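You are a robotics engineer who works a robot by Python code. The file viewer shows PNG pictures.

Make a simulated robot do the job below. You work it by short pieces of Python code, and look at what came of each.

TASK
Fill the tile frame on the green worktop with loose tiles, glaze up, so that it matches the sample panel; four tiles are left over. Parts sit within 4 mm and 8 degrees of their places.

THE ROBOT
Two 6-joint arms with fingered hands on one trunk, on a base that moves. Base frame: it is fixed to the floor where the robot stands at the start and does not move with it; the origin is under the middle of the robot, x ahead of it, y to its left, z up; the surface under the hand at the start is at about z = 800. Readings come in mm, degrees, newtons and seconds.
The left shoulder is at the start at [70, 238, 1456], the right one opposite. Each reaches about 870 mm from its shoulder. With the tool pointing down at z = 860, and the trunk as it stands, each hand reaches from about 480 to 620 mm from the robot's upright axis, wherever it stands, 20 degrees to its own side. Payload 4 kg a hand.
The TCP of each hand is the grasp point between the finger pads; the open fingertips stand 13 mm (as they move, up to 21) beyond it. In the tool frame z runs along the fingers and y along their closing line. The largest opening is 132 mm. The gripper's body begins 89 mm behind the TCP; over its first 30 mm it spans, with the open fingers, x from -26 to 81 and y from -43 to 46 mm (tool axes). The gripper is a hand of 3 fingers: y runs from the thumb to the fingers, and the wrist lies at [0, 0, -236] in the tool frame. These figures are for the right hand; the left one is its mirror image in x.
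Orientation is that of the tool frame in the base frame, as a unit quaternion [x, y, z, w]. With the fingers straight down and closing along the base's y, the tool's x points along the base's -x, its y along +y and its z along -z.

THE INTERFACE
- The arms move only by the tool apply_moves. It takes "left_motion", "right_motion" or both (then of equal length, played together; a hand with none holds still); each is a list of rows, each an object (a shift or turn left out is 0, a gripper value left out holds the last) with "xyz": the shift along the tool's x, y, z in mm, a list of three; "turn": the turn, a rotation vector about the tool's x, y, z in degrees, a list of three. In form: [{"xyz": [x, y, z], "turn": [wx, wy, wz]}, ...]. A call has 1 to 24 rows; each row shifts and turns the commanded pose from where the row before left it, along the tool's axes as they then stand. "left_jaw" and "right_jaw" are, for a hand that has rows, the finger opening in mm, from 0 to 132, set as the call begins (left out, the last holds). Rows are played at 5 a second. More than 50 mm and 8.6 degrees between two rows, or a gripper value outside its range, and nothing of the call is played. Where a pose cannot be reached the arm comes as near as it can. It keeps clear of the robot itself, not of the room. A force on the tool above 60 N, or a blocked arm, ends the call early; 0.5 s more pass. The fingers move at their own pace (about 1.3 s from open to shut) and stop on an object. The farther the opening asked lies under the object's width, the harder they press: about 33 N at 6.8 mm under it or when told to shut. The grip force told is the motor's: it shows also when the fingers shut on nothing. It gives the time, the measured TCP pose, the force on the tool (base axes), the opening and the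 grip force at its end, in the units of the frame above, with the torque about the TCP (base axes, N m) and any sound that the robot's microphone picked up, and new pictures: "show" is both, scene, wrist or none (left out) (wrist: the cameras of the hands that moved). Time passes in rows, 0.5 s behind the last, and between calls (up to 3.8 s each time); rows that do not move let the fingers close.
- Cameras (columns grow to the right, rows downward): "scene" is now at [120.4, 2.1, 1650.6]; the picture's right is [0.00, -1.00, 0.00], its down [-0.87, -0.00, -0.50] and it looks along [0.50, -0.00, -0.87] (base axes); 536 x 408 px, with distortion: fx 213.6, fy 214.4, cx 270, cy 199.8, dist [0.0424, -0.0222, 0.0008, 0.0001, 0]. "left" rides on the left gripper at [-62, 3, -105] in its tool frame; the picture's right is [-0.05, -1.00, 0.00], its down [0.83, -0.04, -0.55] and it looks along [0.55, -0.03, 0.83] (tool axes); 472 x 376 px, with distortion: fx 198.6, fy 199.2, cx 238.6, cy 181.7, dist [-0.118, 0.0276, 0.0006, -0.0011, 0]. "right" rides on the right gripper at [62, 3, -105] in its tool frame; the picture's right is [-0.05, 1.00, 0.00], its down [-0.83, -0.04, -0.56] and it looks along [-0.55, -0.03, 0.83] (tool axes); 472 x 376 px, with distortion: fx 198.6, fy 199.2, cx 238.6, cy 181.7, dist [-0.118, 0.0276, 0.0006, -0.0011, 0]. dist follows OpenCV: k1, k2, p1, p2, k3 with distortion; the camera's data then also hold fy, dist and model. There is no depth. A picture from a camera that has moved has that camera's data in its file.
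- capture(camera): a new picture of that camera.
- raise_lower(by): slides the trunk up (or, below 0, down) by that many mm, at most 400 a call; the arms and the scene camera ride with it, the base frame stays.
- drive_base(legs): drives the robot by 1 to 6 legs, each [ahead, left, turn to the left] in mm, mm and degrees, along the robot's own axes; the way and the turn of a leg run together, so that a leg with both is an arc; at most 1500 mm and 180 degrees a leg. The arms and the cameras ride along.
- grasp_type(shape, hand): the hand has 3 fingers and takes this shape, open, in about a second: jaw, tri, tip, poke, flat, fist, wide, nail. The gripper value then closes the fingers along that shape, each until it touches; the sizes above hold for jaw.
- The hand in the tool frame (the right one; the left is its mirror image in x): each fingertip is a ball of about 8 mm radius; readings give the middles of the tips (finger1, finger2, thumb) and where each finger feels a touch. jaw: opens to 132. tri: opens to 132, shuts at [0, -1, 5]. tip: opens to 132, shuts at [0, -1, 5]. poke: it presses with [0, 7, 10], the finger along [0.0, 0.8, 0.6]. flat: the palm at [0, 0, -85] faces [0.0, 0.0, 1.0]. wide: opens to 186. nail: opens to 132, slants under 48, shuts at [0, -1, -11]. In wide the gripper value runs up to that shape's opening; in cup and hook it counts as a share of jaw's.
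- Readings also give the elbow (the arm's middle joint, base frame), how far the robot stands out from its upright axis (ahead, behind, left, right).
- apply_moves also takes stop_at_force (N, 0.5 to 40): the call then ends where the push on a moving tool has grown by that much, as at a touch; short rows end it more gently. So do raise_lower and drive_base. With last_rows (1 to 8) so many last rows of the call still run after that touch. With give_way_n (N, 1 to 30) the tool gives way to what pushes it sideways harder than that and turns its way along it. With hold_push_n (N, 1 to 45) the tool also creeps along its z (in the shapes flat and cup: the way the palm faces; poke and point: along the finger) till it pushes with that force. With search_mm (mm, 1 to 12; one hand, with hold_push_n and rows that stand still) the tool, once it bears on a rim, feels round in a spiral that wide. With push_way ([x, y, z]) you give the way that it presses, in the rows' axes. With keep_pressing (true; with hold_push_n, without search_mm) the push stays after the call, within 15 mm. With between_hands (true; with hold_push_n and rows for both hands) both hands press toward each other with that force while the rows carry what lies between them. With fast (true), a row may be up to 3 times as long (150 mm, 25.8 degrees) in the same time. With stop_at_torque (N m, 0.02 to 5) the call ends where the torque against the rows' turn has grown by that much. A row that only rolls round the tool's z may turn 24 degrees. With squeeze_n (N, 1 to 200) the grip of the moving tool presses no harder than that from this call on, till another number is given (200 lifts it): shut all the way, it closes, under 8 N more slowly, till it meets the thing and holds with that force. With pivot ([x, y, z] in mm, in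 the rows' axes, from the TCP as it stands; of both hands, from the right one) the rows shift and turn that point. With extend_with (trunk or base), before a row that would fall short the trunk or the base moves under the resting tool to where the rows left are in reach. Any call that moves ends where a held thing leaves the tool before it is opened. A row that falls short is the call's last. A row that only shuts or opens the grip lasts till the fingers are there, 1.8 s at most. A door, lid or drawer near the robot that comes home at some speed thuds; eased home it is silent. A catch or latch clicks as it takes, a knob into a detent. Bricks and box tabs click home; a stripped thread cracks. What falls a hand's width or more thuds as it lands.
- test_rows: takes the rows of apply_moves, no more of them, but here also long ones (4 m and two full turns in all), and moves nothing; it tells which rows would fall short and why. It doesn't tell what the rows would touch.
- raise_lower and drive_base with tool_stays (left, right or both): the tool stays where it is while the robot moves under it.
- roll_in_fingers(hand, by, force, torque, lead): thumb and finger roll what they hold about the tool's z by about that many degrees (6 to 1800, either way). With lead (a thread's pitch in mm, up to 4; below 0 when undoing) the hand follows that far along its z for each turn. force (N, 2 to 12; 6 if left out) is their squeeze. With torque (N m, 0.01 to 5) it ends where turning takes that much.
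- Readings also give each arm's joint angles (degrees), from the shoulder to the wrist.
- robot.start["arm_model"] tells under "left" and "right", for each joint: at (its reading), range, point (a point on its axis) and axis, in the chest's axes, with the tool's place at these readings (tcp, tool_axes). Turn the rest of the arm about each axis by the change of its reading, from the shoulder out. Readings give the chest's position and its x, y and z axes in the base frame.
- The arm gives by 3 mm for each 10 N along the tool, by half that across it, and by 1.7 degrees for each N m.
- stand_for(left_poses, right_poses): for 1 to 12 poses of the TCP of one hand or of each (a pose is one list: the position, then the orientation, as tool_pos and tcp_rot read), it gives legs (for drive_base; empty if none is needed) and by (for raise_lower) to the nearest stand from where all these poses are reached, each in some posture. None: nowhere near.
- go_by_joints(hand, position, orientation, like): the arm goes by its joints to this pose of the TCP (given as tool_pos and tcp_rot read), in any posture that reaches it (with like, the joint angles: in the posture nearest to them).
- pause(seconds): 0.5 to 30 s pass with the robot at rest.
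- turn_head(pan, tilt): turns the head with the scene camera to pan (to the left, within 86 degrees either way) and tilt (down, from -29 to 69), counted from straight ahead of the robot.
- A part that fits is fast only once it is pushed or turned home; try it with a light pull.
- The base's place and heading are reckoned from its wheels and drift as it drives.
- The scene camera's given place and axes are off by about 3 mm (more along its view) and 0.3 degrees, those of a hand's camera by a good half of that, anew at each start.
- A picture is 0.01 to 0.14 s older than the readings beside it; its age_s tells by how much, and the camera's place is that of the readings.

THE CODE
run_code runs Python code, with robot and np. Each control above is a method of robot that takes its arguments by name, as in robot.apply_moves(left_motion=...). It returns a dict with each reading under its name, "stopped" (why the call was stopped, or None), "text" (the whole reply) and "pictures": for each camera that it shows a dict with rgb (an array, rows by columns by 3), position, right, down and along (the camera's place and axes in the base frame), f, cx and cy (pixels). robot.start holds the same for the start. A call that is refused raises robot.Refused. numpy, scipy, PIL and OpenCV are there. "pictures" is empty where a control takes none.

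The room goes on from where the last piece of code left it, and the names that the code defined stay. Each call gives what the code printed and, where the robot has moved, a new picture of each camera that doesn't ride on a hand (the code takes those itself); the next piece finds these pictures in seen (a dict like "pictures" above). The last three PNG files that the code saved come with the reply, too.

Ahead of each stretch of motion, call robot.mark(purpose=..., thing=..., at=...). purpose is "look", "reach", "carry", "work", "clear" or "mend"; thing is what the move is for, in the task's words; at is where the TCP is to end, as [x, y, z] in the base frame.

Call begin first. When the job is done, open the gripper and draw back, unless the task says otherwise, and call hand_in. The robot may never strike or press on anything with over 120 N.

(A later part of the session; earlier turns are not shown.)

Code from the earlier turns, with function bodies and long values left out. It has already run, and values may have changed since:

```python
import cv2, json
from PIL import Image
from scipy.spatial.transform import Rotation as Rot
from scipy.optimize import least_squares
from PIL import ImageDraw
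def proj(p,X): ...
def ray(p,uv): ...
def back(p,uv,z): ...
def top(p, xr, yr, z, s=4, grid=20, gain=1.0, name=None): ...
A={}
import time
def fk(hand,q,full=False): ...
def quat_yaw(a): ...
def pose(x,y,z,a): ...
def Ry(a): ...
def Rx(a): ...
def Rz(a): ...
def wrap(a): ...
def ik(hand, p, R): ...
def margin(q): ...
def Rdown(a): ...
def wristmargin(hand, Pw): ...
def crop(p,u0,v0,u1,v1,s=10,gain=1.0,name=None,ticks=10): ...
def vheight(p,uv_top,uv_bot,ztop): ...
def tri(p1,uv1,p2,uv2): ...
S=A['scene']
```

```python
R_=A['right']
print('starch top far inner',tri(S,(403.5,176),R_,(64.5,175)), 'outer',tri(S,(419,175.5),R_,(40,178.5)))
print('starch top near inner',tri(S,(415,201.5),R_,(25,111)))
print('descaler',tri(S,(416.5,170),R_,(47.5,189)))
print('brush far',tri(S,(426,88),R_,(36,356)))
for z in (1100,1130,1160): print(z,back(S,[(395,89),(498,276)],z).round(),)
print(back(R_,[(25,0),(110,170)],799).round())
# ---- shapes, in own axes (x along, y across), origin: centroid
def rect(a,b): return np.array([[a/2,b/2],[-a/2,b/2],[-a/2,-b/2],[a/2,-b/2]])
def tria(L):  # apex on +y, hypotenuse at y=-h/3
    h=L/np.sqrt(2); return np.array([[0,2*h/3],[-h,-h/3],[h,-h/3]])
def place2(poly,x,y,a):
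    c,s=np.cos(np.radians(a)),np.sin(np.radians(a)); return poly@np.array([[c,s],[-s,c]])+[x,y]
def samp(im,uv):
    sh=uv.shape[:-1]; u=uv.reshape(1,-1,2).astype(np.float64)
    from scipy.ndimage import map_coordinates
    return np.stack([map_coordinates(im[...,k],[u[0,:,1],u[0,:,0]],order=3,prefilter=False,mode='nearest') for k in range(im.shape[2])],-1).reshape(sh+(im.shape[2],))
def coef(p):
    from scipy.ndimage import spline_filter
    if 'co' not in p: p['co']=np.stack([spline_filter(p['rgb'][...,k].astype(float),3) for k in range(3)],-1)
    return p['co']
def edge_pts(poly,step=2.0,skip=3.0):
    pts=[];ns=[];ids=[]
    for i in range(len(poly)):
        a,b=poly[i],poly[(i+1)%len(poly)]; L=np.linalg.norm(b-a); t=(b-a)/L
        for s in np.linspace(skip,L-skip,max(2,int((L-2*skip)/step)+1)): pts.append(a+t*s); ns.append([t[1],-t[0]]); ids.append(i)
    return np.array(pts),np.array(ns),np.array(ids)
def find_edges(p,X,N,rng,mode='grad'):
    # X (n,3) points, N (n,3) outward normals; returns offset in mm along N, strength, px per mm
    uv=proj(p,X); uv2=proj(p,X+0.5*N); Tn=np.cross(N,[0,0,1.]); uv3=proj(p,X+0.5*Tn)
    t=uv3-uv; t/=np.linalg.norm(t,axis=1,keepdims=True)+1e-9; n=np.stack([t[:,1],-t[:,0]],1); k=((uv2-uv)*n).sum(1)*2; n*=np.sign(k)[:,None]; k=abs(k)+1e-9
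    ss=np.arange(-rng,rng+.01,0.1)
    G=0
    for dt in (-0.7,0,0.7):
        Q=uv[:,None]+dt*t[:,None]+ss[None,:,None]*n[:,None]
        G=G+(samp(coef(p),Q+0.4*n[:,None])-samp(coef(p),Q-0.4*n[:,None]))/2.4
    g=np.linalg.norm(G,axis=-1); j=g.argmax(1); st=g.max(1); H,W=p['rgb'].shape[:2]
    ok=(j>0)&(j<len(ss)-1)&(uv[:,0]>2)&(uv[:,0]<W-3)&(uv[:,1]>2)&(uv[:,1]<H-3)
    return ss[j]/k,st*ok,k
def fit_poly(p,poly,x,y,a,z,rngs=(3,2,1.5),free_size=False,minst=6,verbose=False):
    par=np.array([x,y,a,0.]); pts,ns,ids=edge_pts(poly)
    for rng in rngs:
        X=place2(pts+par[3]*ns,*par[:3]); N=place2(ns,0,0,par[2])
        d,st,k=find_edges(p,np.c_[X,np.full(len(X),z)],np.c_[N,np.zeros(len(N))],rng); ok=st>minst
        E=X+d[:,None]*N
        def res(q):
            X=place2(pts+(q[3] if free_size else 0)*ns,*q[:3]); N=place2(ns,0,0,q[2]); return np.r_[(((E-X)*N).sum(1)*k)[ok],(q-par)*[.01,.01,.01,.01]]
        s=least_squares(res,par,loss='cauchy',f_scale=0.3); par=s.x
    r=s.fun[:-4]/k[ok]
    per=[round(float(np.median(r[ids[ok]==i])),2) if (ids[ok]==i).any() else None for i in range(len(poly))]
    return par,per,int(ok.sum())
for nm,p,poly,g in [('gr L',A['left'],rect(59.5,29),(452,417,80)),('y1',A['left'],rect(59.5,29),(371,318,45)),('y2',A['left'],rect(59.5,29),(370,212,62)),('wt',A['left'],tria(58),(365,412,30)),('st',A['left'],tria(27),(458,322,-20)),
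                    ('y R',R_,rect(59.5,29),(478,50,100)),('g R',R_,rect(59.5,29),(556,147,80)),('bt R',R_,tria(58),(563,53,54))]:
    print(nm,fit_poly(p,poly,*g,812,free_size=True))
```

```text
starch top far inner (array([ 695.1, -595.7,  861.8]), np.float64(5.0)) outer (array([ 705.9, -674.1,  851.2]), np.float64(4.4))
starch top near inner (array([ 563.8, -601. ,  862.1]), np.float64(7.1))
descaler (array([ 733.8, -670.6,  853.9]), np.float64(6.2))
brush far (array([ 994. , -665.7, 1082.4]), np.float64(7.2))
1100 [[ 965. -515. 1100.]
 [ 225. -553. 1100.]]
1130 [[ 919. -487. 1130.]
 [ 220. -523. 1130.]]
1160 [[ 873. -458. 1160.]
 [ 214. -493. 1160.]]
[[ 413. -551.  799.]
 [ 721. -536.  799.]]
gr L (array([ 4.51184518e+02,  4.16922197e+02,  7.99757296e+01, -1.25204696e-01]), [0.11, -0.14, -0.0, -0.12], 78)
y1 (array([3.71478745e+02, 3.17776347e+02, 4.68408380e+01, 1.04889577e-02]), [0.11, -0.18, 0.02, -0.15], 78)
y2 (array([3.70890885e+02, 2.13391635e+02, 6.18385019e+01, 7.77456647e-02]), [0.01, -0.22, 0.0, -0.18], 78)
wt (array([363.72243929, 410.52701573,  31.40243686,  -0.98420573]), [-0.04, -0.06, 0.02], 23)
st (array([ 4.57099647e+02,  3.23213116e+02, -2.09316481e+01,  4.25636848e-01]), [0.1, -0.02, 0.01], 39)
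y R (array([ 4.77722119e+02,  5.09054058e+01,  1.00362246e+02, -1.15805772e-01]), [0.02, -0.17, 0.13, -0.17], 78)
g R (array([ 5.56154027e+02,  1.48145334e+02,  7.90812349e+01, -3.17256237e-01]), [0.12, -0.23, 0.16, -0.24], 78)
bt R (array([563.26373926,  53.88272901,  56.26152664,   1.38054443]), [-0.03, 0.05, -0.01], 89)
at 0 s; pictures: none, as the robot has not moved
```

```python
SH={'R':rect(60,29),'T':tria(58.6),'t':tria(27.6),'Q':rect(41.8,41.8)}
def px2xy(u,v): return np.array([800-v/2.5,500-u/2.5])
def tri_guess(apex,b,c):
    a,b,c=[px2xy(*k) for k in (apex,b,c)]; m=(a+b+c)/3; d=a-(b+c)/2; return (*m,np.degrees(np.arctan2(d[1],d[0]))-90)
def rect_guess(a,b):
    a,b=px2xy(*a),px2xy(*b); d=a-b; return (*((a+b)/2),np.degrees(np.arctan2(d[1],d[0])))
G0={'W1':('T',tri_guess((238,322),(92,325),(218,170))),'W2':('T',tri_guess((708,895),(563,857),(740,755))),'W3':('T',tri_guess((918,752),(792,824),(990,880))),'W4':('T',tri_guess((285,1045),(142,1005),(248,1185))),
'B1':('T',tri_guess((1120,315),(992,392),(1197,445))),'B2':('T',tri_guess((1080,655),(1055,510),(1222,625))),'B3':('T',tri_guess((360,650),(440,535),(482,740))),'B4':('T',tri_guess((868,983),(1015,983),(872,1132))),
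's1':('t',tri_guess((1058,192),(1075,117),(1132,200))),'s2':('t',tri_guess((214,440),(163,397),(175,497))),'s3':('t',tri_guess((412,464),(365,417),(455,400))),'s4':('t',tri_guess((403,838),(472,806),(440,900))),
'G1':('R',rect_guess((805,135),(912,238))),'G2':('R',rect_guess((812,595),(962,625))),'G3':('R',rect_guess((142,605),(250,705))),'G4':('R',rect_guess((135,852),(283,880))),
'Y1':('R',rect_guess((1056,822),(1207,792))),'Y2':('R',rect_guess((660,542),(653,700))),'Y3':('R',rect_guess((398,1008),(510,1112))),'Y4':('R',rect_guess((643,1025),(780,1098))),
'RD':('Q',rect_guess((1200,925),(1200,1033))),
'xB':('T',tri_guess((458,197),(335,130),(402,328))),'xb':('R',rect_guess((590,362),(695,458))),'xQ':('Q',rect_guess((608,152),(655,248))),'xg':('t',tri_guess((868,430),(830,360),(928,402)))}
TL={}
for k,(s,g) in G0.items():
    par,per,n=fit_poly(S,SH[s],*g,812,rngs=(1.5,1.2,1.0),minst=4); TL[k]=dict(s=s,x=par[0],y=par[1],a=par[2]); print(k,np.round(g,1),par[:3].round(1),per,n)
def drawpoly(I,poly,xr,yr,s,col='cyan'):
    d=ImageDraw.Draw(I); q=[((yr[1]-y)*s,(xr[1]-x)*s) for x,y in poly]; d.line(q+[q[0]],fill=col)
I=top(S,(280,800),(-40,500),812,s=2.2,grid=0)
for k,t in TL.items():
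    drawpoly(I,place2(SH[t['s']],t['x'],t['y'],t['a']),(280,800),(-40,500),2.2); ImageDraw.Draw(I).text(((500-t['y'])*2.2,(800-t['x'])*2.2),k,fill='red')
I.save('a.png')
g=back(R_,[(158.7,20.3),(177.2,59.3),(210.7,43.6),(193.5,1.5)],804); print(g.round(1), np.linalg.norm(g-np.roll(g,1,0),axis=1))
c=g.mean(0); d=g[1]-g[0]+g[2]-g[3]; a=np.degrees(np.arctan2(d[1],d[0])); print(c,a)
for L in (188,212): print(L,fit_poly(R_,rect(L,L),c[0],c[1],a,810,free_size=True,rngs=(2,1.5,1.5)))
print(back(R_,[(475/3,790/3),(1000/3,742/3)],950))
```

```text
W1 [ 691.1  426.9 -221.9] [ 692.2  428.7 -219. ] [0.42, 0.49, 0.07] 91
W2 [ 465.7  231.9 -237.6] [ 466.1  232.6 -239.8] [-0.0, 0.01, 0.03] 91
W3 [ 472.5  140.  -105.1] [ 472.1  140.  -105.8] [-0.03, 0.0, 0.01] 92
W4 [ 368.7  410.  -150.9] [ 369.4  411.2 -150.2] [-0.01, 0.02, -0.06] 92
B1 [ 646.4   58.8 -103.8] [ 646.    59.4 -103.1] [1.08, 1.01, 0.53] 93
B2 [561.3  52.4  56.2] [561.1  51.9  56.3] [0.55, 0.9, 0.45] 93
B3 [543.3 329.1   7.1] [545.  328.1   9.7] [0.75, 0.46, 0.51] 93
B4 [386.9 132.7 -44.6] [387.3 133.5 -43.7] [0.41, 0.41, 0.42] 93
s1 [732.1  64.7  36.4] [732.   63.8  35.3] [1.27, 0.75, 0.87] 38
s2 [ 622.1  426.4 -171.2] [ 622.9  427.7 -175.4] [0.47, 0.57, 0.72] 37
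s3 [ 629.2  335.7 -267.9] [ 628.4  336.3 -259.3] [0.44, 0.6, 0.49] 36
s4 [460.8 324.7 -15.8] [460.3 324.5 -21.1] [0.35, 0.42, 0.46] 35
G1 [725.4 156.6  46.1] [727.7 158.3  48.9] [-0.58, 0.32, -0.64, 0.84] 78
G2 [556.  145.2  78.7] [557.9 147.5  78.1] [-0.26, 0.84, -0.48, 1.66] 78
G3 [538.  421.6  47.2] [539.9 423.5  44.4] [-0.71, -0.06, -0.5, -0.09] 73
G4 [453.6 416.4  79.3] [454.4 417.2  80.2] [-0.88, -0.8, -0.81, -1.85] 78
Y1 [477.2  47.4 101.2] [478.3  47.3 100.8] [-0.44, -0.89, -0.46, -0.8] 80
Y2 [551.6 237.4  -2.5] [551.7 238.1  -4.3] [-0.45, -0.21, -0.43, -0.03] 80
Y3 [376.  318.4  47.1] [375.8 319.   47. ] [0.0, -0.46, 0.01, -0.88] 80
Y4 [375.4 215.4  61.9] [375.4 216.3  62.4] [-0.31, -0.83, -0.06, -0.86] 80
RD [408.4  20.    0. ] [407.6  20.3  -1.3] [-0.44, 0.58, -0.37, 0.48] 72
xB [ 712.7  340.7 -160.3] [ 714.7  342.4 -161. ] [-0.02, -0.08, 0.09] 90
xb [636.  243.   47.6] [633.6 242.5  49.8] [1.44, 3.48, 1.55, 0.88] 80
xQ [720.  247.4  26.1] [718.3 247.8  25.8] [-0.95, 3.41, -0.96, 1.28] 72
xg [641.1 149.9  77.3] [641.9 154.2  67.1] [0.71, 0.69, 2.52] 35
[[ 454.6 -347.   804. ]
 [ 513.2 -327.8  804. ]
 [ 494.2 -268.4  804. ]
 [ 435.  -288.2  804. ]] [61.96021291 61.6864875  62.3576806  62.34407821]
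[ 474.2372471  -307.80986427  804.        ] 18.328137147783373
188 (array([ 474.76125005, -306.92644434,   17.89080433,   -2.37776922]), [0.0, None, 0.01, 0.0], 228)
212 (array([ 473.97718175, -307.63331845,   17.76612612,   -1.20523182]), [-0.0, None, 0.0, 0.0], 251)
[[ 860.37373806 -406.08585749  950.        ]
 [ 828.3237283   -59.41793954  950.        ]]
at 0 s; pictures: a.png
```

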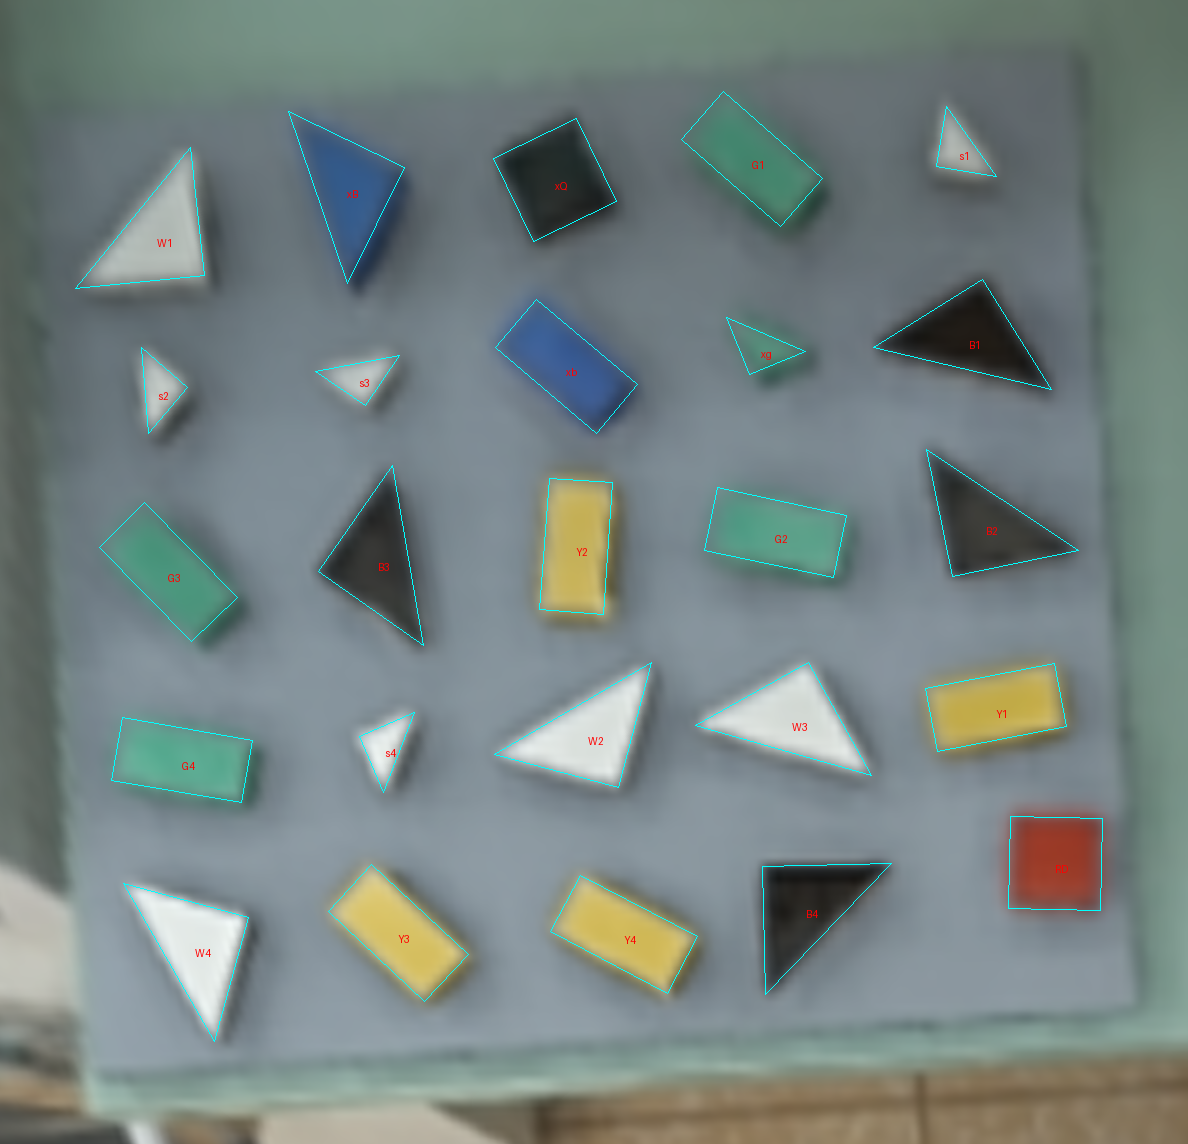

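```python
n_=np.cross(*ray(S,[(565/3,424/3),(1000/3,409/3)]))
for uv in [(475/3,790/3),(1000/3,742/3),(1400/3,697/3)]:
    d=ray(R_,uv)[0]; t=(S['position']-R_['position'])@n_/(d@n_); print('shelf edge',(R_['position']+t*d).round())
FR=dict(x=474.1,y=-307.6,a=17.8)
SL={}
for k in range(4):
    for nm,s,(x,y,a) in [('W','T',(72.47,51.53,-135)),('B','T',(51.53,72.47,45)),('G','R',(62,15.5,0)),('Y','R',(62,-15.5,0)),('s','t',(20.8,20.8,-45))]:
        p=place2(np.array([[x,y]]),0,0,90*k)[0]; SL[f'{nm}@{k}']=dict(s=s,x=p[0],y=p[1],a=wrap(a+90*k))
SL['R@0']=dict(s='Q',x=0,y=0,a=45)
def slotw(k,FR_=None):
    f=FR_ or FR; s=SL[k]; p=place2(np.array([[s['x'],s['y']]]),f['x'],f['y'],f['a'])[0]; return p[0],p[1],wrap(s['a']+f['a'])
def reach_m(bx,by,th,dz,x,y,zs=(812,860)):
    c,s=np.cos(np.radians(th)),np.sin(np.radians(th)); dx=x-bx; dy=y-by
    return np.minimum.reduce([wristmargin('right',np.stack([c*dx+s*dy,-s*dx+c*dy,np.full(np.shape(dx),z-1455.4-dz)],-1))[0] for z in zs])
need=[k for k in TL if k[0]!='x']
BX,BY=np.meshgrid(np.arange(-200,141,10),np.arange(0,460,10),indexing='ij')
for dz in (-30,-60,-90,-120):
    for th in (10,15,20,25,30,35,40):
        Ms={k:reach_m(BX,BY,th,dz,*slotw(k)[:2]) for k in SL}
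        out=[]
        for k in need:
            m=reach_m(BX,BY,th,dz,TL[k]['x'],TL[k]['y']); mm=sorted([np.minimum(m,Ms[j]).max() for j in SL if j[0]==k[0]])
            out.append(f'{k}:{mm[-1]:.0f}/{mm[0]:.0f}')
        print(dz,th,' '.join(o for o in out if o[:2] in('W1','W4','s1','s2','s3','s4','G1','G3','G4','Y3','B3')))
```

```text
shelf edge [ 859. -405.  951.]
shelf edge [882. -31. 910.]
shelf edge [867. 296. 909.]
-30 10 W1:9/-50 W4:-8/-25 B3:9/-6 s1:17/17 s2:1/-3 s3:9/4 s4:-1/-7 G1:19/12 G3:0/-11 G4:-5/-17 Y3:-3/-16
-30 15 W1:12/-50 W4:-3/-21 B3:14/-1 s1:21/18 s2:5/0 s3:13/8 s4:3/-3 G1:23/17 G3:5/-7 G4:-0/-12 Y3:0/-12
-30 20 W1:13/-50 W4:1/-16 B3:18/2 s1:20/13 s2:9/4 s3:17/12 s4:8/2 G1:21/12 G3:9/-3 G4:4/-8 Y3:5/-7
-30 25 W1:16/-50 W4:5/-12 B3:20/7 s1:17/10 s2:13/8 s3:19/15 s4:12/6 G1:19/8 G3:13/1 G4:8/-4 Y3:9/-3
-30 30 W1:12/-1 W4:9/-8 B3:22/10 s1:12/5 s2:12/8 s3:16/13 s4:16/10 G1:16/5 G3:17/5 G4:12/0 Y3:13/1
-30 35 W1:10/-2 W4:13/-4 B3:21/10 s1:8/2 s2:8/5 s3:12/8 s4:19/14 G1:12/1 G3:13/7 G4:16/4 Y3:16/5
-30 40 W1:5/-6 W4:17/0 B3:19/7 s1:4/-0 s2:5/1 s3:9/5 s4:19/16 G1:7/-2 G3:14/4 G4:15/8 Y3:19/9
-60 10 W1:11/-50 W4:-7/-25 B3:12/-5 s1:21/17 s2:3/-3 s3:10/5 s4:-0/-6 G1:24/16 G3:2/-10 G4:-4/-16 Y3:-1/-16
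-60 15 W1:13/-50 W4:-2/-20 B3:16/-1 s1:18/14 s2:7/2 s3:14/9 s4:5/-2 G1:21/14 G3:6/-6 G4:1/-11 Y3:3/-11
-60 20 W1:15/0 W4:2/-15 B3:18/4 s1:17/12 s2:11/6 s3:18/14 s4:9/2 G1:18/10 G3:10/-1 G4:5/-7 Y3:7/-7
-60 25 W1:14/1 W4:6/-11 B3:21/8 s1:16/7 s2:14/10 s3:16/14 s4:14/7 G1:15/5 G3:15/2 G4:9/-2 Y3:11/-2
-60 30 W1:12/-3 W4:10/-7 B3:20/12 s1:10/2 s2:10/5 s3:14/11 s4:17/11 G1:14/1 G3:14/7 G4:14/2 Y3:15/2
-60 35 W1:7/-7 W4:15/-2 B3:17/9 s1:6/-0 s2:7/2 s3:11/5 s4:19/15 G1:11/-3 G3:14/5 G4:15/6 Y3:18/6
-60 40 W1:3/-8 W4:16/2 B3:15/5 s1:1/-4 s2:2/-1 s3:7/2 s4:17/15 G1:5/-6 G3:12/1 G4:14/6 Y3:20/11
-90 10 W1:10/-50 W4:-6/-24 B3:13/-5 s1:19/13 s2:3/-1 s3:12/6 s4:1/-5 G1:22/13 G3:3/-9 G4:-3/-15 Y3:0/-16
-90 15 W1:12/1 W4:-2/-19 B3:16/0 s1:16/12 s2:8/3 s3:16/11 s4:6/-1 G1:19/10 G3:7/-5 G4:2/-10 Y3:6/-11
-90 20 W1:14/1 W4:3/-14 B3:18/5 s1:15/9 s2:12/7 s3:16/14 s4:11/4 G1:16/8 G3:12/-1 G4:6/-5 Y3:10/-7
-90 25 W1:11/-3 W4:7/-10 B3:21/9 s1:10/3 s2:11/8 s3:13/11 s4:15/8 G1:12/3 G3:15/4 G4:11/-1 Y3:12/-2
-90 30 W1:8/-5 W4:12/-5 B3:19/10 s1:7/-1 s2:9/3 s3:11/7 s4:18/13 G1:10/-4 G3:13/7 G4:15/3 Y3:14/3
-90 35 W1:4/-9 W4:14/-1 B3:16/7 s1:1/-5 s2:5/-2 s3:7/2 s4:18/14 G1:5/-5 G3:12/1 G4:12/8 Y3:17/8
-90 40 W1:-2/-11 W4:11/3 B3:12/3 s1:-4/-8 s2:1/-5 s3:4/-3 s4:15/12 G1:2/-10 G3:10/-3 G4:14/5 Y3:20/10
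-120 10 W1:9/-2 W4:-6/-24 B3:14/-4 s1:18/11 s2:5/-0 s3:13/7 s4:2/-5 G1:20/10 G3:3/-8 G4:-2/-14 Y3:2/-16
-120 15 W1:13/-9 W4:-1/-19 B3:17/1 s1:13/9 s2:9/5 s3:16/12 s4:8/-0 G1:17/8 G3:8/-3 G4:2/-9 Y3:9/-11
-120 20 W1:12/-3 W4:4/-14 B3:18/5 s1:13/5 s2:11/9 s3:15/12 s4:12/4 G1:13/4 G3:13/1 G4:7/-4 Y3:8/-6
-120 25 W1:8/-6 W4:8/-9 B3:20/9 s1:6/-2 s2:9/5 s3:11/8 s4:15/10 G1:9/-3 G3:12/5 G4:12/0 Y3:11/-1
-120 30 W1:5/-10 W4:13/-4 B3:17/6 s1:4/-6 s2:5/-1 s3:7/4 s4:17/14 G1:6/-6 G3:14/5 G4:14/5 Y3:15/4
-120 35 W1:-3/-14 W4:9/0 B3:13/3 s1:-4/-9 s2:2/-4 s3:5/-3 s4:16/13 G1:-1/-11 G3:9/-4 G4:12/5 Y3:16/9
-120 40 W1:-7/-16 W4:12/3 B3:10/-0 s1:-8/-14 s2:-3/-11 s3:1/-7 s4:12/8 G1:-4/-15 G3:6/-8 G4:11/0 Y3:15/5
at 0 s; pictures: none, as the robot has not moved
```

```python
import random
TH,DZ=28,-50
def q_at(stand,x,y,z,psi,hand='right'):
    bx,by,th,dz=stand; Rb=Rz(np.radians(th)); p=Rb.T@np.array([x-bx,y-by,z-1455.4-dz])
    c=[(q,e) for q,e in ik(hand,p,Rb.T@Rdown(psi)) if q[1]<90 and q[5]<0]
    return c[0][0] if c else None
Ms={k:reach_m(BX,BY,TH,DZ,*slotw(k)[:2]) for k in SL}; Mt={k:reach_m(BX,BY,TH,DZ,TL[k]['x'],TL[k]['y']) for k in need}
PAIR={}
def bits(m): return int.from_bytes(np.packbits(m.ravel()).tobytes(),'big')
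for k in need:
    for j in SL:
        if j[0]!=k[0]: continue
        m=np.minimum(Mt[k],Ms[j])
        if m.max()<7: continue
        ok=m>=7; st=(BX[ok].mean(),BY[ok].mean(),TH,DZ); t=TL[k]; s=slotw(j)
        n={'R':2,'Q':4}.get(t['s'],1)
        qa=[q_at(st,t['x'],t['y'],815,t['a']+360/n*i)[6] for i in range(n)]; qb=[q_at(st,s[0],s[1],815,s[2]+360/n*i)[6] for i in range(n)]
        opts=[(a,b,i1,i2) for i1,a in enumerate(qa) for i2,b in enumerate(qb) if abs(a)<158 and abs(b)<158]
        if opts: PAIR[k,j]=dict(m=m,b=bits(ok),st=st,opts=opts,d=np.hypot(t['x']-s[0],t['y']-s[1]),s=s)
for k in need: print(k,[(j,[(round(o[0]),round(o[1])) for o in PAIR[k,j]['opts']][:2]) for j in SL if (k,j) in PAIR])
print(q_at((0,100,28,-50),470,-300,815,0),q_at((0,100,28,-50),470,-300,815,30),q_at((0,100,28,-50),470,100,815,0))
```

```text
W1 [('W@0', [(157, -6)])]
W2 []
W3 [('W@0', [(44, 35)]), ('W@1', [(42, -49)]), ('W@2', [(44, -157)]), ('W@3', [(44, 111)])]
W4 [('W@1', [(96, -83)])]
B1 [('B@0', [(34, -128)]), ('B@2', [(28, 1)]), ('B@3', [(36, -59)])]
B2 [('B@0', [(-122, -134)]), ('B@1', [(-127, 135)]), ('B@2', [(-124, 21)]), ('B@3', [(-120, -59)])]
B3 [('B@1', [(-74, 89)]), ('B@2', [(-66, -3)]), ('B@3', [(-66, -84)])]
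B4 [('B@0', [(-18, -147)]), ('B@1', [(-19, 125)]), ('B@2', [(-17, 19)]), ('B@3', [(-21, -75)])]
s1 [('s@0', [(-104, -24)]), ('s@2', [(-123, 75)]), ('s@3', [(-119, -6)])]
s2 [('s@0', [(118, -96)]), ('s@2', [(120, 75)]), ('s@3', [(120, -9)])]
s3 []
s4 [('s@0', [(-38, -77)]), ('s@2', [(-36, 97)]), ('s@3', [(-36, 7)])]
G1 [('G@0', [(-125, -133), (-125, 47)]), ('G@3', [(-122, -51), (-122, 129)])]
G2 [('G@0', [(-141, -99), (-141, 81)]), ('G@1', [(-143, -2), (37, -2)]), ('G@2', [(-146, 58), (-146, -122)]), ('G@3', [(-140, -20), (40, -20)])]
G3 [('G@0', [(-99, -131), (-99, 49)]), ('G@1', [(-103, 136), (-103, -44)]), ('G@2', [(-98, 35), (-98, -145)])]
G4 [('G@1', [(-137, 141), (-137, -39)])]
Y1 [('Y@0', [(17, -102), (17, 78)]), ('Y@1', [(16, -3)]), ('Y@2', [(13, 80), (13, -100)]), ('Y@3', [(16, -19)])]
Y2 [('Y@0', [(-56, -112), (-56, 68)]), ('Y@1', [(-59, -15), (121, -15)]), ('Y@2', [(-62, 51), (-62, -129)]), ('Y@3', [(-56, -35), (-56, 145)])]
Y3 [('Y@1', [(-109, 147), (-109, -33)]), ('Y@2', [(-105, 54), (-105, -126)])]
Y4 [('Y@0', [(-128, -131), (-128, 49)]), ('Y@1', [(-124, -20), (56, -20)]), ('Y@2', [(-123, 67), (-123, -113)]), ('Y@3', [(-124, -39), (-124, 141)])]
RD [('R@0', [(-60, -147), (-60, 123)])]
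[-36.57467549  60.59970363   0.          83.3856336   65.22066601
 -50.40812467 -69.48257053] [-36.57467549  60.59970363   0.          83.3856336   65.22066601
 -50.40812467 -99.48257053] [  0.53529139  -2.70866109   0.          88.39198648  -2.70901634
 -88.92907443 -61.92400607]
at 0 s; pictures: none, as the robot has not moved
```

```python
GX,GY,GT=np.meshgrid(np.arange(-200,141,20),np.arange(-20,460,20),np.arange(4,45,4),indexing='ij')
def reach_b(x,y,zs=(812,865),bx=GX,by=GY,th=GT):
    c,s=np.cos(np.radians(th)),np.sin(np.radians(th)); dx=x-bx; dy=y-by; ms=[];be=[]
    for z in zs:
        m,(q1,q2,q4,q6)=wristmargin('right',np.stack([c*dx+s*dy,-s*dx+c*dy,np.full(np.shape(dx),z-1455.4-DZ)],-1)); ms.append(m)
        q1,q2,q4=map(np.radians,(q1,q2,q4)); fx=np.sin(q4); fz=-np.cos(q4)*np.cos(q2); fy=-np.cos(q4)*np.sin(q2)
        be.append(np.degrees(np.arctan2(fy,fx*np.cos(q1)-fz*np.sin(q1)))+th)
    return np.minimum(*ms),be[0]
TL['s3']['a']=-262
RT={k:reach_b(TL[k]['x'],TL[k]['y']) for k in need}; RS={j:reach_b(*slotw(j)[:2]) for j in SL}
PAIR={}
for k in need:
    for j in SL:
        if j[0]!=k[0]: continue
        t=TL[k]; s=slotw(j); n={'R':2,'Q':4}.get(t['s'],1); L=[]
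        for i1 in range(n):
            for i2 in range(n):
                qa=wrap(RT[k][1]-t['a']-360/n*i1-90); qb=wrap(RS[j][1]-s[2]-360/n*i2-90)
                m=np.minimum.reduce([RT[k][0],RS[j][0],167-abs(qa),167-abs(qb)]); ok=m>=6
                if ok.any():
                    qa_,qb_=np.median(qa[ok]),np.median(qb[ok]); pa=t['a']+360/n*i1; pb=s[2]+360/n*i2
                    L.append(dict(m=m,b=bits(ok),pa=np.median(RT[k][1][ok])-90-qa_,pb=np.median(RS[j][1][ok])-90-qb_,i=(i1,i2),qa=qa_,qb=qb_,c=np.array([GX[ok].mean(),GY[ok].mean()]),d=np.hypot(t['x']-s[0],t['y']-s[1])))
        if L: PAIR[k,j]=L
for k in need: print(k,[j for j in SL if (k,j) in PAIR])
# neighbours for the set-down bonus
def cost(seq,det=False):
    c=0; cur=None; last=None; pb=0; placed=set(); groups=[]
    for n,(k,j,o) in enumerate(seq):
        L=PAIR.get((k,j))
        if not L: c+=200; continue
        e=L[o%len(L)]
        if cur is not None and cur&e['b']: cur&=e['b']
        else:
            cur=e['b']; c+=4+(np.linalg.norm(e['c']-last)/150 if last is not None else np.linalg.norm(e['c'])/150); groups.append(n)
        last=e['c']
        c+=max(e['d']/200,abs(e['pa']-e['pb'])/35)+max(e['d']/200,abs(e['pa']-pb)/35); pb=e['pb']
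        q=int(j[2])
        if j[0]=='G' and f'Y@{q}' not in placed and f'W@{q}' not in placed: c-=1
        if j[0]=='Y' and f'G@{q}' not in placed and f'B@{(q-1)%4}' not in placed: c-=1
        placed.add(j)
    return (c,groups) if det else c
def anneal(seq,nfix,it=60000,seed=0):
    rnd=random.Random(seed); cs=cost(seq); best=(cs,list(seq)); N=len(seq)
    for i in range(it):
        T=3*(0.03)**(i/it); s=list(seq); r=rnd.random(); a=rnd.randrange(N)
        if r<.45:
            b=rnd.randrange(nfix) if a<nfix else rnd.randrange(nfix,N); s.insert(b,s.pop(a))
        elif r<.8:
            b=rnd.choice([b for b in range(N) if s[b][0][0]==s[a][0][0]]); ja,jb=s[a][1],s[b][1]; s[a]=(s[a][0],jb,rnd.randrange(16)); s[b]=(s[b][0],ja,rnd.randrange(16))
        else: s[a]=(s[a][0],s[a][1],rnd.randrange(16))
        c=cost(s)
        if c<cs or rnd.random()<np.exp((cs-c)/T):
            seq,cs=s,c
            if c<best[0]: best=(c,list(s))
    return best
seq0=[(f'{c}{i+1}',f'{c}@{i}',0) for c in 'sGYWB' for i in range(4)]+[('RD','R@0',0)]
t0=time.time(); B_=min((anneal(seq0,4,seed=s) for s in range(4)),key=lambda b:b[0]); print(time.time()-t0)
def show_plan(seq):
    c,g=cost(seq,True); print(c); g=g+[len(seq)]; plan=[]
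    for a,b in zip(g,g[1:]):
        es=[PAIR[k,j][o%len(PAIR[k,j])] for k,j,o in seq[a:b]]; m=np.minimum.reduce([e['m'] for e in es]); i=np.unravel_index(m.argmax(),m.shape)
        print('stand',GX[i],GY[i],GT[i],'margin',m[i].round(1),[(k,j,round(e['pa']),round(e['pb'])) for (k,j,o),e in zip(seq[a:b],es)])
        plan.append(((int(GX[i]),int(GY[i]),int(GT[i])),[(k,j,e['pa'],e['pb']) for (k,j,o),e in zip(seq[a:b],es)]))
    return plan
PLAN=show_plan(B_[1])
```

```text
W1 ['W@0', 'W@1']
W2 ['W@0', 'W@1']
W3 ['W@0', 'W@1', 'W@2', 'W@3']
W4 ['W@0', 'W@1']
B1 ['B@0', 'B@1', 'B@2', 'B@3']
B2 ['B@0', 'B@1', 'B@2', 'B@3']
B3 ['B@0', 'B@1', 'B@2', 'B@3']
B4 ['B@0', 'B@1', 'B@2', 'B@3']
s1 ['s@0', 's@1', 's@2', 's@3']
s2 ['s@0', 's@1', 's@2', 's@3']
s3 ['s@0', 's@2', 's@3']
s4 ['s@0', 's@1', 's@2', 's@3']
G1 ['G@0', 'G@1', 'G@2', 'G@3']
G2 ['G@0', 'G@1', 'G@2', 'G@3']
G3 ['G@0', 'G@1', 'G@2', 'G@3']
G4 ['G@0', 'G@1', 'G@2', 'G@3']
Y1 ['Y@0', 'Y@1', 'Y@2', 'Y@3']
Y2 ['Y@0', 'Y@1', 'Y@2', 'Y@3']
Y3 ['Y@0', 'Y@1', 'Y@2', 'Y@3']
Y4 ['Y@0', 'Y@1', 'Y@2', 'Y@3']
RD ['R@0']
24.861292839050293
348.4010833579695
stand -100 160 32 margin 11.8 [('s4', 's@1', -21, 62)]
stand 60 260 20 margin 8.2 [('s3', 's@0', 98, -27)]
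Traceback (most recent call last):
  File "code14", line 66, in <module>
    PLAN=show_plan(B_[1])
  File "code14", line 62, in show_plan
    es=[PAIR[k,j][o%len(PAIR[k,j])] for k,j,o in seq[a:b]]; m=np.minimum.reduce([e['m'] for e in es]); i=np.unravel_index(m.argmax(),m.shape)
        ~~~~^^^^^
KeyError: ('W1', 'W@2')
at 0 s; pictures: none, as the robot has not moved
```

```python
GX,GY,GT=np.meshgrid(np.arange(-240,141,20),np.arange(-20,500,20),np.arange(-8,57,4),indexing='ij')
def build_pairs(mmin=6):
    global RT,RS,PAIR
    RT={k:reach_b(TL[k]['x'],TL[k]['y'],bx=GX,by=GY,th=GT) for k in need}; RS={j:reach_b(*slotw(j)[:2],bx=GX,by=GY,th=GT) for j in SL}
    PAIR={}
    for k in need:
        for j in SL:
            if j[0]!=k[0]: continue
            t=TL[k]; s=slotw(j); n={'R':2,'Q':4}.get(t['s'],1); L=[]
            for i1 in range(n):
                for i2 in range(n):
                    qa=wrap(RT[k][1]-t['a']-360/n*i1-90); qb=wrap(RS[j][1]-s[2]-360/n*i2-90)
                    m0=np.minimum.reduce([RT[k][0],RS[j][0],168-abs(qa),168-abs(qb)])
                    pa=np.round(RT[k][1]-90-qa,1); pb=np.round(RS[j][1]-90-qb,1)
                    for a,b in set(zip(pa[m0>=mmin],pb[m0>=mmin])):
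                        m=np.where((abs(pa-a)<1)&(abs(pb-b)<1),m0,-50); ok=m>=mmin
                        if not any(abs(e['pa']-a)<1 and abs(e['pb']-b)<1 for e in L):
                            L.append(dict(m=m,b=bits(ok),pa=a,pb=b,c=np.array([GX[ok].mean(),GY[ok].mean(),5*GT[ok].mean()-100]),d=np.hypot(t['x']-s[0],t['y']-s[1])))
            if L: PAIR[k,j]=L
build_pairs(5)
for k in need[:4]: print(k,[(j,[(e['pa'],e['pb'],e['m'].max().round(1),e['c'].round()) for e in PAIR[k,j]]) for j in SL if (k,j) in PAIR])
t0=time.time(); B_=min((anneal(seq0,4,it=90000,seed=s) for s in range(5)),key=lambda b:b[0]); print(time.time()-t0)
PLAN=show_plan(B_[1])
```

```text
W1 [('W@0', [(np.float64(-219.0), np.float64(-117.2), np.float64(13.6), array([119., 385.,   4.]))]), ('W@1', [(np.float64(-219.0), np.float64(-27.2), np.float64(11.0), array([128., 442., -40.]))])]
W2 [('W@0', [(np.float64(-239.8), np.float64(-117.2), np.float64(11.9), array([ 99., 360., -52.])), (np.float64(120.2), np.float64(-117.2), np.float64(6.8), array([-60.,  14., 123.]))]), ('W@1', [(np.float64(120.2), np.float64(-27.2), np.float64(5.9), array([-30., -20.,  80.])), (np.float64(-239.8), np.float64(-27.2), np.float64(15.5), array([ 53., 380., -71.]))]), ('W@2', [(np.float64(-239.8), np.float64(-297.2), np.float64(5.1), array([120., 320., -20.]))]), ('W@3', [(np.float64(120.2), np.float64(-207.2), np.float64(6.4), array([-76.,  -6., 132.]))])]
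W3 [('W@0', [(np.float64(-105.8), np.float64(-117.2), np.float64(25.2), array([-18., 169.,  31.]))]), ('W@1', [(np.float64(-105.8), np.float64(-27.2), np.float64(25.6), array([-46., 231., -16.]))]), ('W@2', [(np.float64(-105.8), np.float64(62.8), np.float64(16.5), array([-90.,  70.,  32.])), (np.float64(-105.8), np.float64(-297.2), np.float64(8.6), array([120., 315., -48.]))]), ('W@3', [(np.float64(-105.8), np.float64(-207.2), np.float64(23.8), array([ -8., 100.,  50.]))])]
W4 [('W@0', [(np.float64(-150.2), np.float64(-117.2), np.float64(15.1), array([-102.,  151.,  127.]))]), ('W@1', [(np.float64(-150.2), np.float64(-27.2), np.float64(14.9), array([-150.,  240.,   74.]))]), ('W@3', [(np.float64(-150.2), np.float64(-207.2), np.float64(8.1), array([-70.,  70., 140.]))])]
48.36035919189453
154.81808957229703
stand -100 160 32 margin 12.8 [('s4', 's@1', -21, 63)]
stand 60 300 24 margin 6.1 [('s3', 's@0', 98, -27), ('s1', 's@3', 35, -117), ('s2', 's@2', -175, -207), ('G1', 'G@0', -131, -162)]
stand 120 320 16 margin 5.1 [('W2', 'W@2', -240, -297)]
stand 120 380 16 margin 7.8 [('W1', 'W@0', -219, -117), ('Y2', 'Y@2', -184, -162)]
stand 0 360 20 margin 9.3 [('B1', 'B@1', -103, -207), ('G3', 'G@1', -136, -72), ('W3', 'W@1', -106, -27)]
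stand -60 240 32 margin 8.3 [('G4', 'G@2', -100, 18), ('B3', 'B@0', 10, 63)]
stand -80 60 48 margin 8.1 [('B2', 'B@3', 56, -27), ('W4', 'W@3', -150, -207)]
stand -100 100 36 margin 5.9 [('Y3', 'Y@0', -133, -162), ('RD', 'R@0', -181, -207), ('Y4', 'Y@3', -118, -72), ('B4', 'B@2', -44, -117), ('Y1', 'Y@1', -79, -72), ('G2', 'G@3', -102, -72)]
at 0 s; pictures: none, as the robot has not moved
```

```python
LAST=dict(robot.start); LOG=[]
def upd(r,tag=''):
    global LAST
    LAST=r; LOG.append((tag,{k:v for k,v in r.items() if k not in('pictures','text')}))
    return r
def brief(r=None):
    r=r or LAST; R=Rot.from_quat(r['right_tcp_rot']).as_matrix()
    print(f"t={r['clock']} stop={r['stopped']} pos={r['right_tool_pos']} yaw={yaw_of(R):.2f} zax={np.degrees(R[:2,2]).round(2)} F={r['right_contact_force']} w={r['right_gripper_width']} gf={r['right_gripper_force']} tips={r['right_fingertips']} q={r['right_joint angles']} chest={r['chest position']}")
def yaw_of(R): return np.degrees(np.arctan2(-R[0,1],R[1,1]))
def drive_to(x,y,th,**kw):
    bx,by,h=LAST['robot x, y, heading']; d=Rz(np.radians(h)).T@np.array([x-bx,y-by,0]); dt=wrap(th-h)
    return d,dt
robot.mark(purpose='reach',thing='small white triangle tile',at=[460,324,845])
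r=upd(robot.raise_lower(by=-50),'lower'); brief()
d,dt=drive_to(-100,160,32); print(d,dt)
r=upd(robot.drive_base(legs=[[float(d[0]),float(d[1]),float(dt)]]),'drive'); print(r['text'])
```

```text
t=1.2 stop=None pos=[574.6, -227.6, 1026.8] yaw=-0.00 zax=[ 0.   -0.11] F=[1.1, -0.5, 0.4] w=132.1 gf=0.1 tips=[[11.7, 74.6, 4.5], [-12.3, 74.1, 5.3], [0.0, -75.4, 3.8]] q=[34.2, -1.3, 0.0, 81.3, -1.2, -115.5, -89.8] chest=[3.9, 1.1, 1405.0]
[-100.02565615  157.27481716    0.        ] 31.900000000000006
clock: 3.9
left_tool_pos: [-126.8, 739.4, 954.3]
left_tcp_rot: [-0.283, 0.959, -0.002, -0.001]
left_contact_force: [0.4, -0.5, 0.7]
left_moment: [0.01, 0.01, 0.01]
left_gripper_width: 131.8
left_gripper_force: 0.0
left_shape: jaw
left_fingertips: [[-12.3, 73.9, 6.1], [12.3, 74.1, 5.2], [-0.6, -74.8, 4.3]]
left_joint angles: [-29.8, 79.8, 0.0, 103.2, 73.0, -63.4, 104.5]
left_elbow: [-383.0, 621.9, 1340.0]
right_tool_pos: [468.6, 242.5, 1027.7]
right_tcp_rot: [-0.284, 0.959, 0.0, 0.0]
right_contact_force: [0.7, 0.5, -0.2]
right_moment: [0.0, 0.01, -0.01]
right_gripper_width: 132.1
right_gripper_force: 0.1
right_shape: jaw
right_fingertips: [[11.7, 74.6, 4.5], [-12.3, 74.1, 5.3], [0.0, -75.4, 3.8]]
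right_joint angles: [34.3, -1.3, 0.0, 80.9, -1.2, -115.3, -89.8]
right_elbow: [217.9, 76.6, 1158.4]
trunk travel left (down, up): [-851.0, 89.0]
robot x, y, heading: [-137.6, 120.2, 33.2]
stands out: [615.0, 264.0, 620.0, 313.0]
chest position: [-135.2, 122.3, 1405.5]
chest axes: [[0.8391, 0.544, -0.002], [-0.544, 0.8391, -0.0014], [0.001, 0.0023, 1.0]]
head pan, tilt: [0.1, 60.0]
at 4 s; pictures: scene
```

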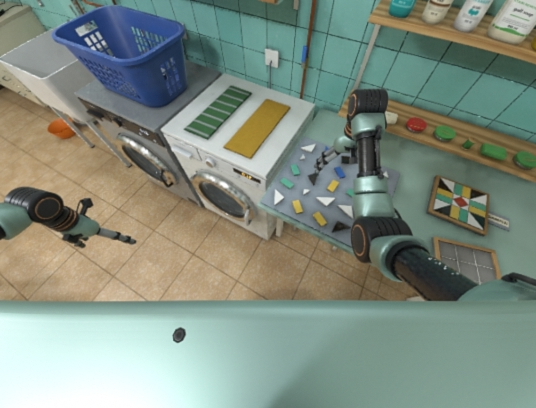

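```python
def leg_to(x,y,th):
    bx,by,h=LAST['robot x, y, heading']; dt=wrap(th-h); d=Rz(np.radians(h+dt/2)).T@np.array([x-bx,y-by,0])/np.sinc(dt/360)
    return [float(d[0]),float(d[1]),float(dt)]
def stand_now():
    bx,by,h=LAST['robot x, y, heading']; return (bx,by,h,LAST['chest position'][2]-1455.4)
def snap(c='right',n=8):
    ims=[robot.capture(camera=c)['pictures'][c] for i in range(n)]
    q=dict(ims[-1]); q['rgb']=np.mean([i['rgb'] for i in ims],0).astype(np.float32)
    q['tp']=np.array(LAST['right_tool_pos']); q['tR']=Rot.from_quat(LAST['right_tcp_rot']).as_matrix(); q['tips']=np.array(LAST['right_fingertips']); q['w']=LAST['right_gripper_width']
    return q
st=stand_now(); print(st)
for z in (812,865):
    print(q_at(st,TL['s4']['x'],TL['s4']['y'],z,-21).round(1), q_at(st,*slotw('s@1')[:2],z,63).round(1))
V={}
V['m0']=p=snap(); 
def camtool(p):
    R=p['tR']; return R.T@(p['position']-p['tp']), R.T@np.stack([p['right'],p['down'],p['along']],1)
print(camtool(p))
I=top(p,(300,800),(-40,500),812,s=2.4,grid=0,gain=1.3)
for k,t in TL.items(): drawpoly(I,place2(SH[t['s']],t['x'],t['y'],t['a']),(300,800),(-40,500),2.4)
I.save('a.png')
V['s1']=ps=snap('scene',3)
I=top(ps,(300,900),(-480,500),810,s=1.5,grid=0,gain=1.3)
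for k,t in TL.items(): drawpoly(I,place2(SH[t['s']],t['x'],t['y'],t['a']),(300,900),(-480,500),1.5)
for j in SL: drawpoly(I,place2(SH[SL[j]['s']],*slotw(j)),(300,900),(-480,500),1.5)
I.save('b.png')
```

```text
(-137.6, 120.2, 33.2, -49.90000000000009)
Traceback (most recent call last):
  File "code17", line 14, in <module>
    print(q_at(st,TL['s4']['x'],TL['s4']['y'],z,-21).round(1), q_at(st,*slotw('s@1')[:2],z,63).round(1))
          ^^^^^^^^^^^^^^^^^^^^^^^^^^^^^^^^^^^^^^^^^^^^^^^^
AttributeError: 'NoneType' object has no attribute 'round'
at 4 s; pictures: none, as the robot has not moved
```

```python
V={}
V['m0']=p=snap(n=16); 
def camtool(p):
    R=p['tR']; return R.T@(p['position']-p['tp']), R.T@np.stack([p['right'],p['down'],p['along']],1)
print(camtool(p))
I=top(p,(300,800),(-40,500),812,s=2.4,grid=0,gain=1.3)
for k,t in TL.items(): drawpoly(I,place2(SH[t['s']],t['x'],t['y'],t['a']),(300,800),(-40,500),2.4)
I.save('a.png')
V['s1']=ps=snap('scene',3)
I=top(ps,(300,900),(-480,500),810,s=1.5,grid=0,gain=1.3)
for k,t in TL.items(): drawpoly(I,place2(SH[t['s']],t['x'],t['y'],t['a']),(300,900),(-480,500),1.5)
for j in SL: drawpoly(I,place2(SH[SL[j]['s']],*slotw(j)),(300,900),(-480,500),1.5)
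I.save('b.png')
```

```text
(array([  61.45141307,    3.41230585, -104.6       ]), array([[-0.05277323, -0.83157941, -0.55303769],
       [ 0.99859448, -0.04282446, -0.03093295],
       [ 0.002     , -0.5538    ,  0.8326    ]]))
at 4 s; pictures: a.png, b.png
```

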